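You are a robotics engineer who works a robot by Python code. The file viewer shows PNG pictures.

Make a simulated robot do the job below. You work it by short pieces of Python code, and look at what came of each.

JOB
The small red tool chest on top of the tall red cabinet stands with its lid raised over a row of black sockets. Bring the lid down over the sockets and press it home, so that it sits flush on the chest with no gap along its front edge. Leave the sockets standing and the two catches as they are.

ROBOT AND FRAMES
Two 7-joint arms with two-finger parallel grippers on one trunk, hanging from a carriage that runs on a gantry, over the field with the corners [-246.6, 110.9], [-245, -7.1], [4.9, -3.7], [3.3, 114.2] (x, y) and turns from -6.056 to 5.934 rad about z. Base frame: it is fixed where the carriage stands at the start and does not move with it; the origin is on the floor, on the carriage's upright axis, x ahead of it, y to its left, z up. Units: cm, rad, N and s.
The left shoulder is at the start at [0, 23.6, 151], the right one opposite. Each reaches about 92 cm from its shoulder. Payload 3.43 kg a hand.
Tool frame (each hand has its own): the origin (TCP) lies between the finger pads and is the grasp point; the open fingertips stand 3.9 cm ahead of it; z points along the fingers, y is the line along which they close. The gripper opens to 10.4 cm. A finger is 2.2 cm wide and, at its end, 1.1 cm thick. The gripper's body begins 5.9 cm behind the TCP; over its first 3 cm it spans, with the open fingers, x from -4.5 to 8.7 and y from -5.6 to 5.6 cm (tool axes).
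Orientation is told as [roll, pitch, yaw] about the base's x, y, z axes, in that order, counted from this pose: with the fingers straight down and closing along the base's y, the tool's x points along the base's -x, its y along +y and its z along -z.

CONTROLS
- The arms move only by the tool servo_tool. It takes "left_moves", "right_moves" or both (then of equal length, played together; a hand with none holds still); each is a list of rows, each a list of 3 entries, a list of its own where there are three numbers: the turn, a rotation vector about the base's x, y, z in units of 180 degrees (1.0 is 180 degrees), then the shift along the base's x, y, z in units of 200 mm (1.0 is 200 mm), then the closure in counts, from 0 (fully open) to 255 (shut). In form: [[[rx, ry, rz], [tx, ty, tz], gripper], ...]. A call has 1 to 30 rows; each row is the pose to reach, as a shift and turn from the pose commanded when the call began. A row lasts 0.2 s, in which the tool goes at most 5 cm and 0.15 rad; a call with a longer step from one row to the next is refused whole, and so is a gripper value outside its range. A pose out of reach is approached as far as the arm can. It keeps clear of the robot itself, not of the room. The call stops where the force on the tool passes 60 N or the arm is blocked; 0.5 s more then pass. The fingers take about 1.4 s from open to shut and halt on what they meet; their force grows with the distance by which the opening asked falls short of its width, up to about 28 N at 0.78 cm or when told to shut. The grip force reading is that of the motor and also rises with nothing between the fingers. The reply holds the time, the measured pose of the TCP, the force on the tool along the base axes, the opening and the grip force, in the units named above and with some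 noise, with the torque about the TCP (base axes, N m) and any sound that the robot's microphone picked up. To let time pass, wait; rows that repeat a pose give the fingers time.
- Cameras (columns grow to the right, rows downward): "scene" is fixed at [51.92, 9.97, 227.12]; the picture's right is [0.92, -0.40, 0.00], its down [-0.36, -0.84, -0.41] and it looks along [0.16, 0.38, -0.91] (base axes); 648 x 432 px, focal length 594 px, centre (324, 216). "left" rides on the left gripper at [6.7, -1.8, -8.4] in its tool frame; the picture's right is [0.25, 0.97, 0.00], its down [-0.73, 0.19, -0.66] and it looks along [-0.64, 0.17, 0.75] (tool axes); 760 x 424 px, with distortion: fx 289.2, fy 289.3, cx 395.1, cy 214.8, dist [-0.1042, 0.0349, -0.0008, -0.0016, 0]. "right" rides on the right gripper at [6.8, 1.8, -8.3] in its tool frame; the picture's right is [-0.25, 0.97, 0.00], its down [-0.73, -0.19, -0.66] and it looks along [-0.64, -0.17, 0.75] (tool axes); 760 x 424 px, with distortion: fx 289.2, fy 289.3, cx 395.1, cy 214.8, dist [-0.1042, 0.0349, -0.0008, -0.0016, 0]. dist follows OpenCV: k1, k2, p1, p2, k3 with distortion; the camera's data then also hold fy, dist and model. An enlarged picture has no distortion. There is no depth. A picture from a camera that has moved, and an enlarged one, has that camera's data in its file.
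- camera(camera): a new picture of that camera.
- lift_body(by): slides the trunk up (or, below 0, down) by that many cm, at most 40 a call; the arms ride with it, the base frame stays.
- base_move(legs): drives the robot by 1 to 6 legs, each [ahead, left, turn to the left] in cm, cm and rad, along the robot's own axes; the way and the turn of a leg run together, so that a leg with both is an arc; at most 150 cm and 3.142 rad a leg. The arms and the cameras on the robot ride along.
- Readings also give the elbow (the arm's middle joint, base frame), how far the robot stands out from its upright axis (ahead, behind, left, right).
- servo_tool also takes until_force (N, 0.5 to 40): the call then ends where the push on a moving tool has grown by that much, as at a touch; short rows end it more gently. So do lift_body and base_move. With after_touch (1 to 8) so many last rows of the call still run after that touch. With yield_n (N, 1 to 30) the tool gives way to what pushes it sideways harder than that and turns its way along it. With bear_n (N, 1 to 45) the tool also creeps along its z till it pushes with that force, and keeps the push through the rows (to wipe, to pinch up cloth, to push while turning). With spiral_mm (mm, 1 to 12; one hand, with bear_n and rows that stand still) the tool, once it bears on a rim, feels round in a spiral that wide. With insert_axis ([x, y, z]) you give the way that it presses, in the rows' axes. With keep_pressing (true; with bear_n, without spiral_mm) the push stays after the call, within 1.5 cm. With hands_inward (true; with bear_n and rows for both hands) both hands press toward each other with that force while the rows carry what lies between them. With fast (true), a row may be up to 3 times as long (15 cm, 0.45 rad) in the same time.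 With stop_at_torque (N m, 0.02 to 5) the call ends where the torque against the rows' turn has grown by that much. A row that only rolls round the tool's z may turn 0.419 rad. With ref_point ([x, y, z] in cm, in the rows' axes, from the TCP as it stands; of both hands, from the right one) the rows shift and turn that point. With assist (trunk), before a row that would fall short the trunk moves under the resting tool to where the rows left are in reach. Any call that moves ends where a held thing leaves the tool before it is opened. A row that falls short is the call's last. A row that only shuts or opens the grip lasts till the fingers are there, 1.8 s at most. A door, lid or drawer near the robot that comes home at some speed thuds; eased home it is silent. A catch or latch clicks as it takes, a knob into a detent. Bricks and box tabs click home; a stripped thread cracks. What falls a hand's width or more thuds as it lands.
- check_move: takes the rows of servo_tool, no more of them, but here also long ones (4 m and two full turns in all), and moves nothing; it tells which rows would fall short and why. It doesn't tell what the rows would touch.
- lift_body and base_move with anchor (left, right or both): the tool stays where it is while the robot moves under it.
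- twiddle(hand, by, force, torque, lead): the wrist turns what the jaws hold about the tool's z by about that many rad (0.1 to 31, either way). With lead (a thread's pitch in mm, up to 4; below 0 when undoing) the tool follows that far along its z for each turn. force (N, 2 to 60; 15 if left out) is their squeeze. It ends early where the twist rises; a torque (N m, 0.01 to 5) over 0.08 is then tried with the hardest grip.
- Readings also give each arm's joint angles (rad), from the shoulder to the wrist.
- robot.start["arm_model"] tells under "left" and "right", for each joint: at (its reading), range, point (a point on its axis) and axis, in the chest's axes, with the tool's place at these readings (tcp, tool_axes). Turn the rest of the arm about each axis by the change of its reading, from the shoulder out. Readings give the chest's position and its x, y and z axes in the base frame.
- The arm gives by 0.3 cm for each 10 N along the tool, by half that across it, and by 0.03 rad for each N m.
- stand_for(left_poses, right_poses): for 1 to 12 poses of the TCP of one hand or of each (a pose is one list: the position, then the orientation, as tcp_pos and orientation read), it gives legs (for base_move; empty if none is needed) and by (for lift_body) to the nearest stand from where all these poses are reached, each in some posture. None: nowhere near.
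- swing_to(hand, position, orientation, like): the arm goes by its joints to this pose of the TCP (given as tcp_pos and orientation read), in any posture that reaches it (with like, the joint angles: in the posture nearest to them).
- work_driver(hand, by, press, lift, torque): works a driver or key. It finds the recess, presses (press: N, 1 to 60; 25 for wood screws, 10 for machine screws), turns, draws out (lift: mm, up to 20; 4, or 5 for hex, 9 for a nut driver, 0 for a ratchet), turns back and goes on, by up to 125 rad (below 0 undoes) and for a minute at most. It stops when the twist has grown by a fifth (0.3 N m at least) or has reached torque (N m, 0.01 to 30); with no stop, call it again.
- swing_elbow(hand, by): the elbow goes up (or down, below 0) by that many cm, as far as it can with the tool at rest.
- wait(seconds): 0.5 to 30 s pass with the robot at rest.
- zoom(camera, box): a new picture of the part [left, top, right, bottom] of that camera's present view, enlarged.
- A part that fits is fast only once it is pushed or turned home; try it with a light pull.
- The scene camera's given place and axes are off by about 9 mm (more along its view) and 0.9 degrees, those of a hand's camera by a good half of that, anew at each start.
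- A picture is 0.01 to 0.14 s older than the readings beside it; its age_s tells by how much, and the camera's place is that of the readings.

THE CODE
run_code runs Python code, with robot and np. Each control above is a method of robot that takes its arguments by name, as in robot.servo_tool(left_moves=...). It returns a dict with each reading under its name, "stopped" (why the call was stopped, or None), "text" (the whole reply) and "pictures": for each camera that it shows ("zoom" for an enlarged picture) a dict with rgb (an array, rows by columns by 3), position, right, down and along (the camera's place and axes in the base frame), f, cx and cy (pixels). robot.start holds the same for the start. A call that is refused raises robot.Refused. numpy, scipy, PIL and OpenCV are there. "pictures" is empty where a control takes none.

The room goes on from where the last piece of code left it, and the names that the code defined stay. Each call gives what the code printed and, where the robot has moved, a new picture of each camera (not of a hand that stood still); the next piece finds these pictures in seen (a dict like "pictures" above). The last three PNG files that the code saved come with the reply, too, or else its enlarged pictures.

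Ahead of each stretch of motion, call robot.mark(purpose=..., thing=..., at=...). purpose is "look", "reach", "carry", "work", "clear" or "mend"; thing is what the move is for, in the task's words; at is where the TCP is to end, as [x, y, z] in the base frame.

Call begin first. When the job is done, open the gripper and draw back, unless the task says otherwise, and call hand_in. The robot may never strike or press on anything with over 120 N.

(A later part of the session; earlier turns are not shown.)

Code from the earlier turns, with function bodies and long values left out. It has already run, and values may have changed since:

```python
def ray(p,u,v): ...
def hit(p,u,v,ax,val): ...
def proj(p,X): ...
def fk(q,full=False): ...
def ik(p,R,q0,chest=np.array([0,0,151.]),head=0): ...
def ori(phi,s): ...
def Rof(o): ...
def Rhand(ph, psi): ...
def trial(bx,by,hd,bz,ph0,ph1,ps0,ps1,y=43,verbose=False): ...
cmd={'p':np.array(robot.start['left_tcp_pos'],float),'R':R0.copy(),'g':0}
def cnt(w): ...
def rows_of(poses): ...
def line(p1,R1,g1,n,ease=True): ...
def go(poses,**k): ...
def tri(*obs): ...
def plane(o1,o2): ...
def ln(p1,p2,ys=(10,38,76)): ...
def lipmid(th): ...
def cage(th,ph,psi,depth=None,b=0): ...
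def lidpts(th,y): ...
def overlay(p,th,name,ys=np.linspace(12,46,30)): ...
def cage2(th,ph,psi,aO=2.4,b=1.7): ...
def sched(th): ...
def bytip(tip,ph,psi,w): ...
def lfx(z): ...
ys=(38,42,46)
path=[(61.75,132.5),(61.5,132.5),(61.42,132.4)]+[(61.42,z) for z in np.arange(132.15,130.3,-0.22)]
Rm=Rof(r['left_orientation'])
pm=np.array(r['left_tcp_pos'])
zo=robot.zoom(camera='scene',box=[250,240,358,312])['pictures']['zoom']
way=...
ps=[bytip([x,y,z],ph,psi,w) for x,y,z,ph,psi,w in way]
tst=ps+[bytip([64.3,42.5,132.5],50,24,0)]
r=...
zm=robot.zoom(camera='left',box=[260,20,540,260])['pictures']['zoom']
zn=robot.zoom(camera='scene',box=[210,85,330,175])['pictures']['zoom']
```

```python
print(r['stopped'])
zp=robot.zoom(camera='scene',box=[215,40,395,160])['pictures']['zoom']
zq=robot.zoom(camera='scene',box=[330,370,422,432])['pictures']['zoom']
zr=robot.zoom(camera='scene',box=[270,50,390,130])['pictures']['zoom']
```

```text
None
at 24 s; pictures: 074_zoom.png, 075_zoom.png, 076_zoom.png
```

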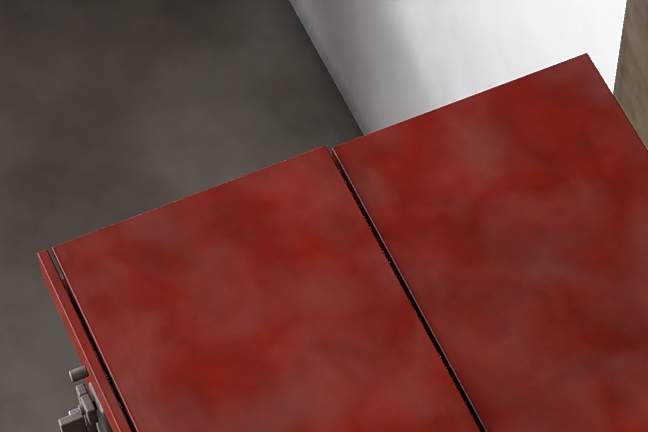

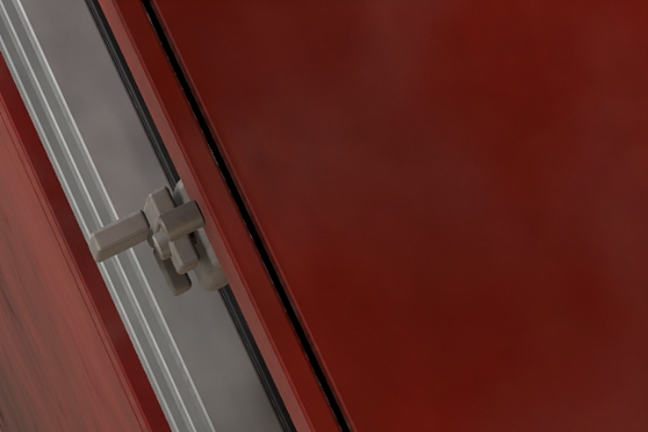

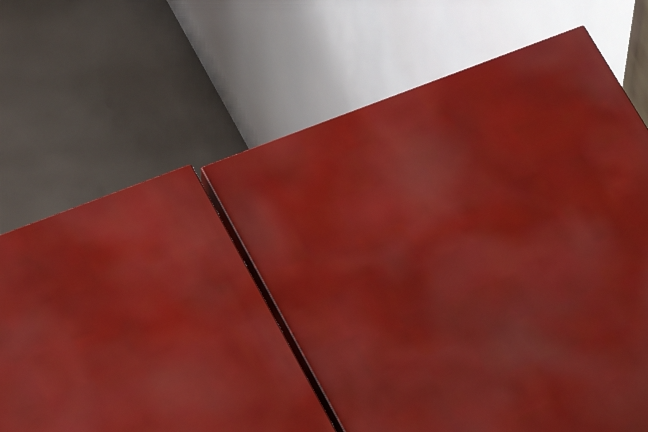

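```python
def edgefit(p,u0,u1,v0,v1):
    im=p['rgb'].astype(float);red=im[...,0]-im[...,1];pts=[]
    for u in range(u0,u1):
        vc=int(v0+(v1-v0)*(u-u0)/(u1-u0));col=red[vc-12:vc+13,u]
        a_,b_=col[:4].mean(),col[-4:].mean();h=(a_+b_)/2;i=np.argmax(col>h)
        pts.append((u,vc-12+i-1+(h-col[i-1])/(col[i]-col[i-1])))
    pts=np.array(pts);return np.polyfit(pts[:,0],pts[:,1],1)
def lidangle(p):
    kl=edgefit(p,65,315,242,150);kr=edgefit(p,372,575,134,58)
    A=hit(p,372,np.polyval(kr,372),2,133.6);B=hit(p,575,np.polyval(kr,575),2,133.6)
    dv=(B-A)/np.linalg.norm(B-A);n=np.cross(dv,[0,0,1]);o=[]
    for u in (65,315):
        o_,d_=ray(p,u,np.polyval(kl,u));o.append(o_+d_*((A-o_)@n)/(d_@n))
    return o,np.degrees(np.arctan2(o[0][2]-o[1][2],o[1][0]-o[0][0]))
print(lidangle(zp))
print(lidangle(robot.zoom(camera='scene',box=[215,40,395,160])['pictures']['zoom']))
```

```text
([array([ 61.99,  76.45, 133.96]), array([ 76.26,  76.74, 134.01])], np.float64(-0.1961052829540119))
([array([ 61.99,  76.45, 133.95]), array([ 76.26,  76.74, 134.01])], np.float64(-0.20292603980777726))
at 24 s; pictures: 077_zoom.png
```

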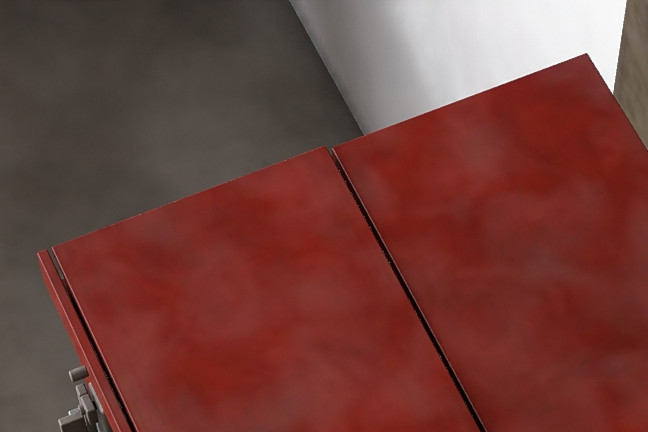

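```python
robot.mark(purpose='work',thing='lid of the red tool chest',at=[61.7,41.9,136.2])
r=robot.servo_tool(left_moves=[[[0,0,0],[0,0,-0.22*i/20],255] for i in range(1,9)],until_force=20)
print(r['stopped']);print(r['text'])
print(lidangle(robot.zoom(camera='scene',box=[215,40,395,160])['pictures']['zoom']))
```

```text
stopped in row 8 (left hand): the force on the tool changed by as much as was asked; the commanded pose now lies on the row's line, as far along as the tool got
t: 26.2
left_tcp_pos: [61.52, 41.91, 136.44]
left_orientation: [0.781, 0.318, -1.26]
left_wrist_force: [0.3, 0.8, 2.3]
left_torque: [0.0, -0.03, -0.01]
left_width: 0.0
left_grip_force: 27.1
left_joint angles: [0.185, 0.136, 0.894, 1.229, 2.271, 1.789, 0.906]
left_elbow: [17.82, 26.66, 130.1]
right_tcp_pos: [47.51, 4.1, 100.01]
right_orientation: [-0.001, 0.001, 0.0]
right_wrist_force: [0.1, 0.1, -0.1]
right_torque: [-0.03, 0.01, 0.0]
right_width: 10.4
right_grip_force: 0.0
right_joint angles: [-0.529, 0.557, -0.241, 1.314, 2.482, 1.997, 3.009]
right_elbow: [14.85, -14.87, 123.23]
left joints allow a turn about the tool's z of: [4.014, -2.094]
trunk travel left (down, up): [-52.4, 11.6]
robot x, y, heading: [0.17, -0.11, 0.0]
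stands out: [63.9, 9.8, 46.3, 33.3]
chest position: [0.06, 0.06, 150.96]
chest axes: [[1.0, -0.0003, 0.0003], [0.0003, 1.0, 0.0001], [-0.0003, -0.0001, 1.0]]
stopped in row 8 (left hand): the force on the tool changed by as much as was asked; the commanded pose now lies on the row's line, as far along as the tool got
([array([ 61.99,  76.45, 133.96]), array([ 76.26,  76.74, 134.  ])], np.float64(-0.1983509846316229))
at 26 s; pictures: scene, 079_zoom.png
```

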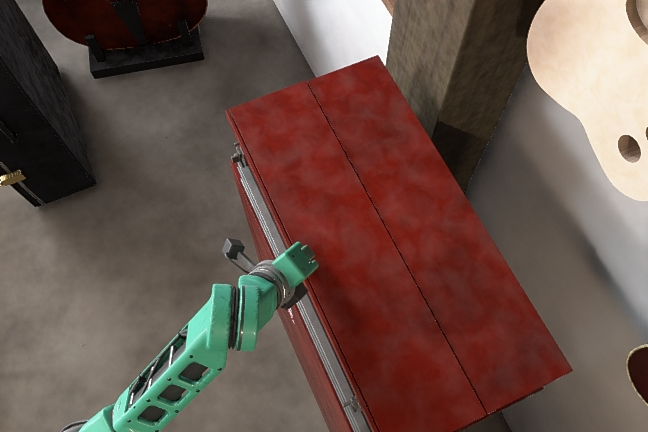

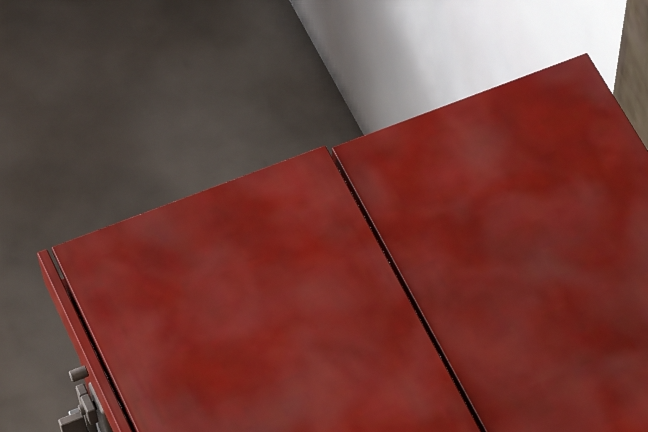

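```python
pm=np.array(r['left_tcp_pos'])
st=[(-0.3,1.2,255),(-1.5,3,255),(-3.8,4.8,225),(-7,6,170),(-10.5,6.6,110),(-13.5,6.8,55),(-15.5,6.8,15),(-16.3,6.8,0)]
robot.mark(purpose='clear',thing='lid of the red tool chest',at=[float(v) for v in pm+[-16.3,0,6.8]])
r=robot.servo_tool(left_moves=[[[0,0,0],[x/20,0,z/20],g] for x,z,g in st]);print(r['text'])
print(lidangle(robot.zoom(camera='scene',box=[215,40,395,160])['pictures']['zoom']))
zz=robot.zoom(camera='left',box=[290,120,530,310])
zz=robot.zoom(camera='scene',box=[210,110,300,180])
```

```text
t: 28.3
left_tcp_pos: [45.37, 41.92, 142.97]
left_orientation: [0.779, 0.321, -1.26]
left_wrist_force: [-0.9, -0.3, 1.2]
left_torque: [-0.02, 0.02, 0.03]
left_width: 10.36
left_grip_force: 0.0
left_joint angles: [0.276, -0.304, 1.178, 1.686, 2.117, 2.187, 0.55]
left_elbow: [9.6, 26.35, 127.99]
right_tcp_pos: [47.47, 4.1, 99.98]
right_orientation: [-0.001, 0.003, 0.0]
right_wrist_force: [0.1, 0.5, 0.1]
right_torque: [0.03, 0.02, -0.04]
right_width: 10.4
right_grip_force: 0.1
right_joint angles: [-0.529, 0.559, -0.241, 1.311, 2.484, 1.993, 3.011]
right_elbow: [14.85, -14.87, 123.23]
left joints allow a turn about the tool's z of: [3.665, -2.618]
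trunk travel left (down, up): [-52.4, 11.6]
robot x, y, heading: [0.16, -0.11, 0.0]
stands out: [52.7, 13.1, 46.4, 33.3]
chest position: [0.04, 0.05, 151.01]
chest axes: [[1.0, 0.0, 0.0001], [0.0, 1.0, 0.0], [-0.0001, 0.0, 1.0]]
([array([ 61.99,  76.46, 133.95]), array([ 76.26,  76.74, 134.  ])], np.float64(-0.21039922055761565))
at 28 s; pictures: scene, left, 082_zoom.png, 083_zoom.png, 084_zoom.png
```

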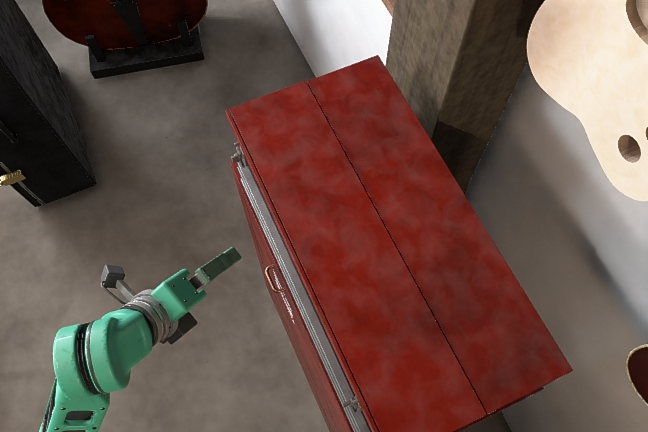

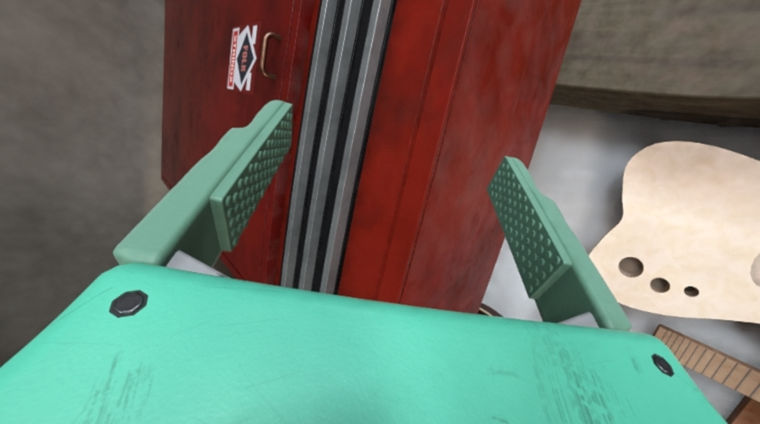

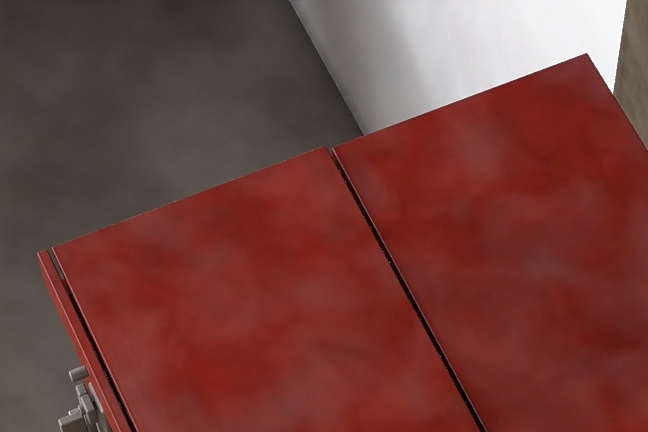

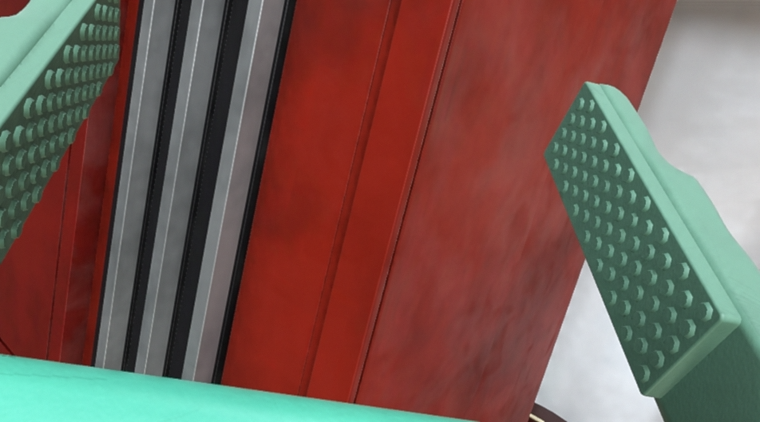

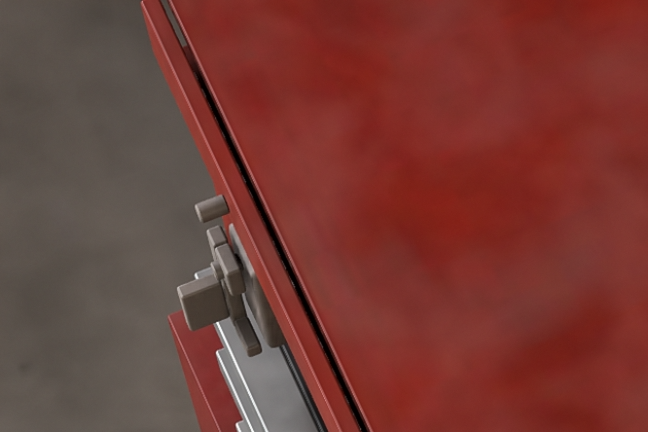

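Request:
hand_in()

```text
Handed in.
```

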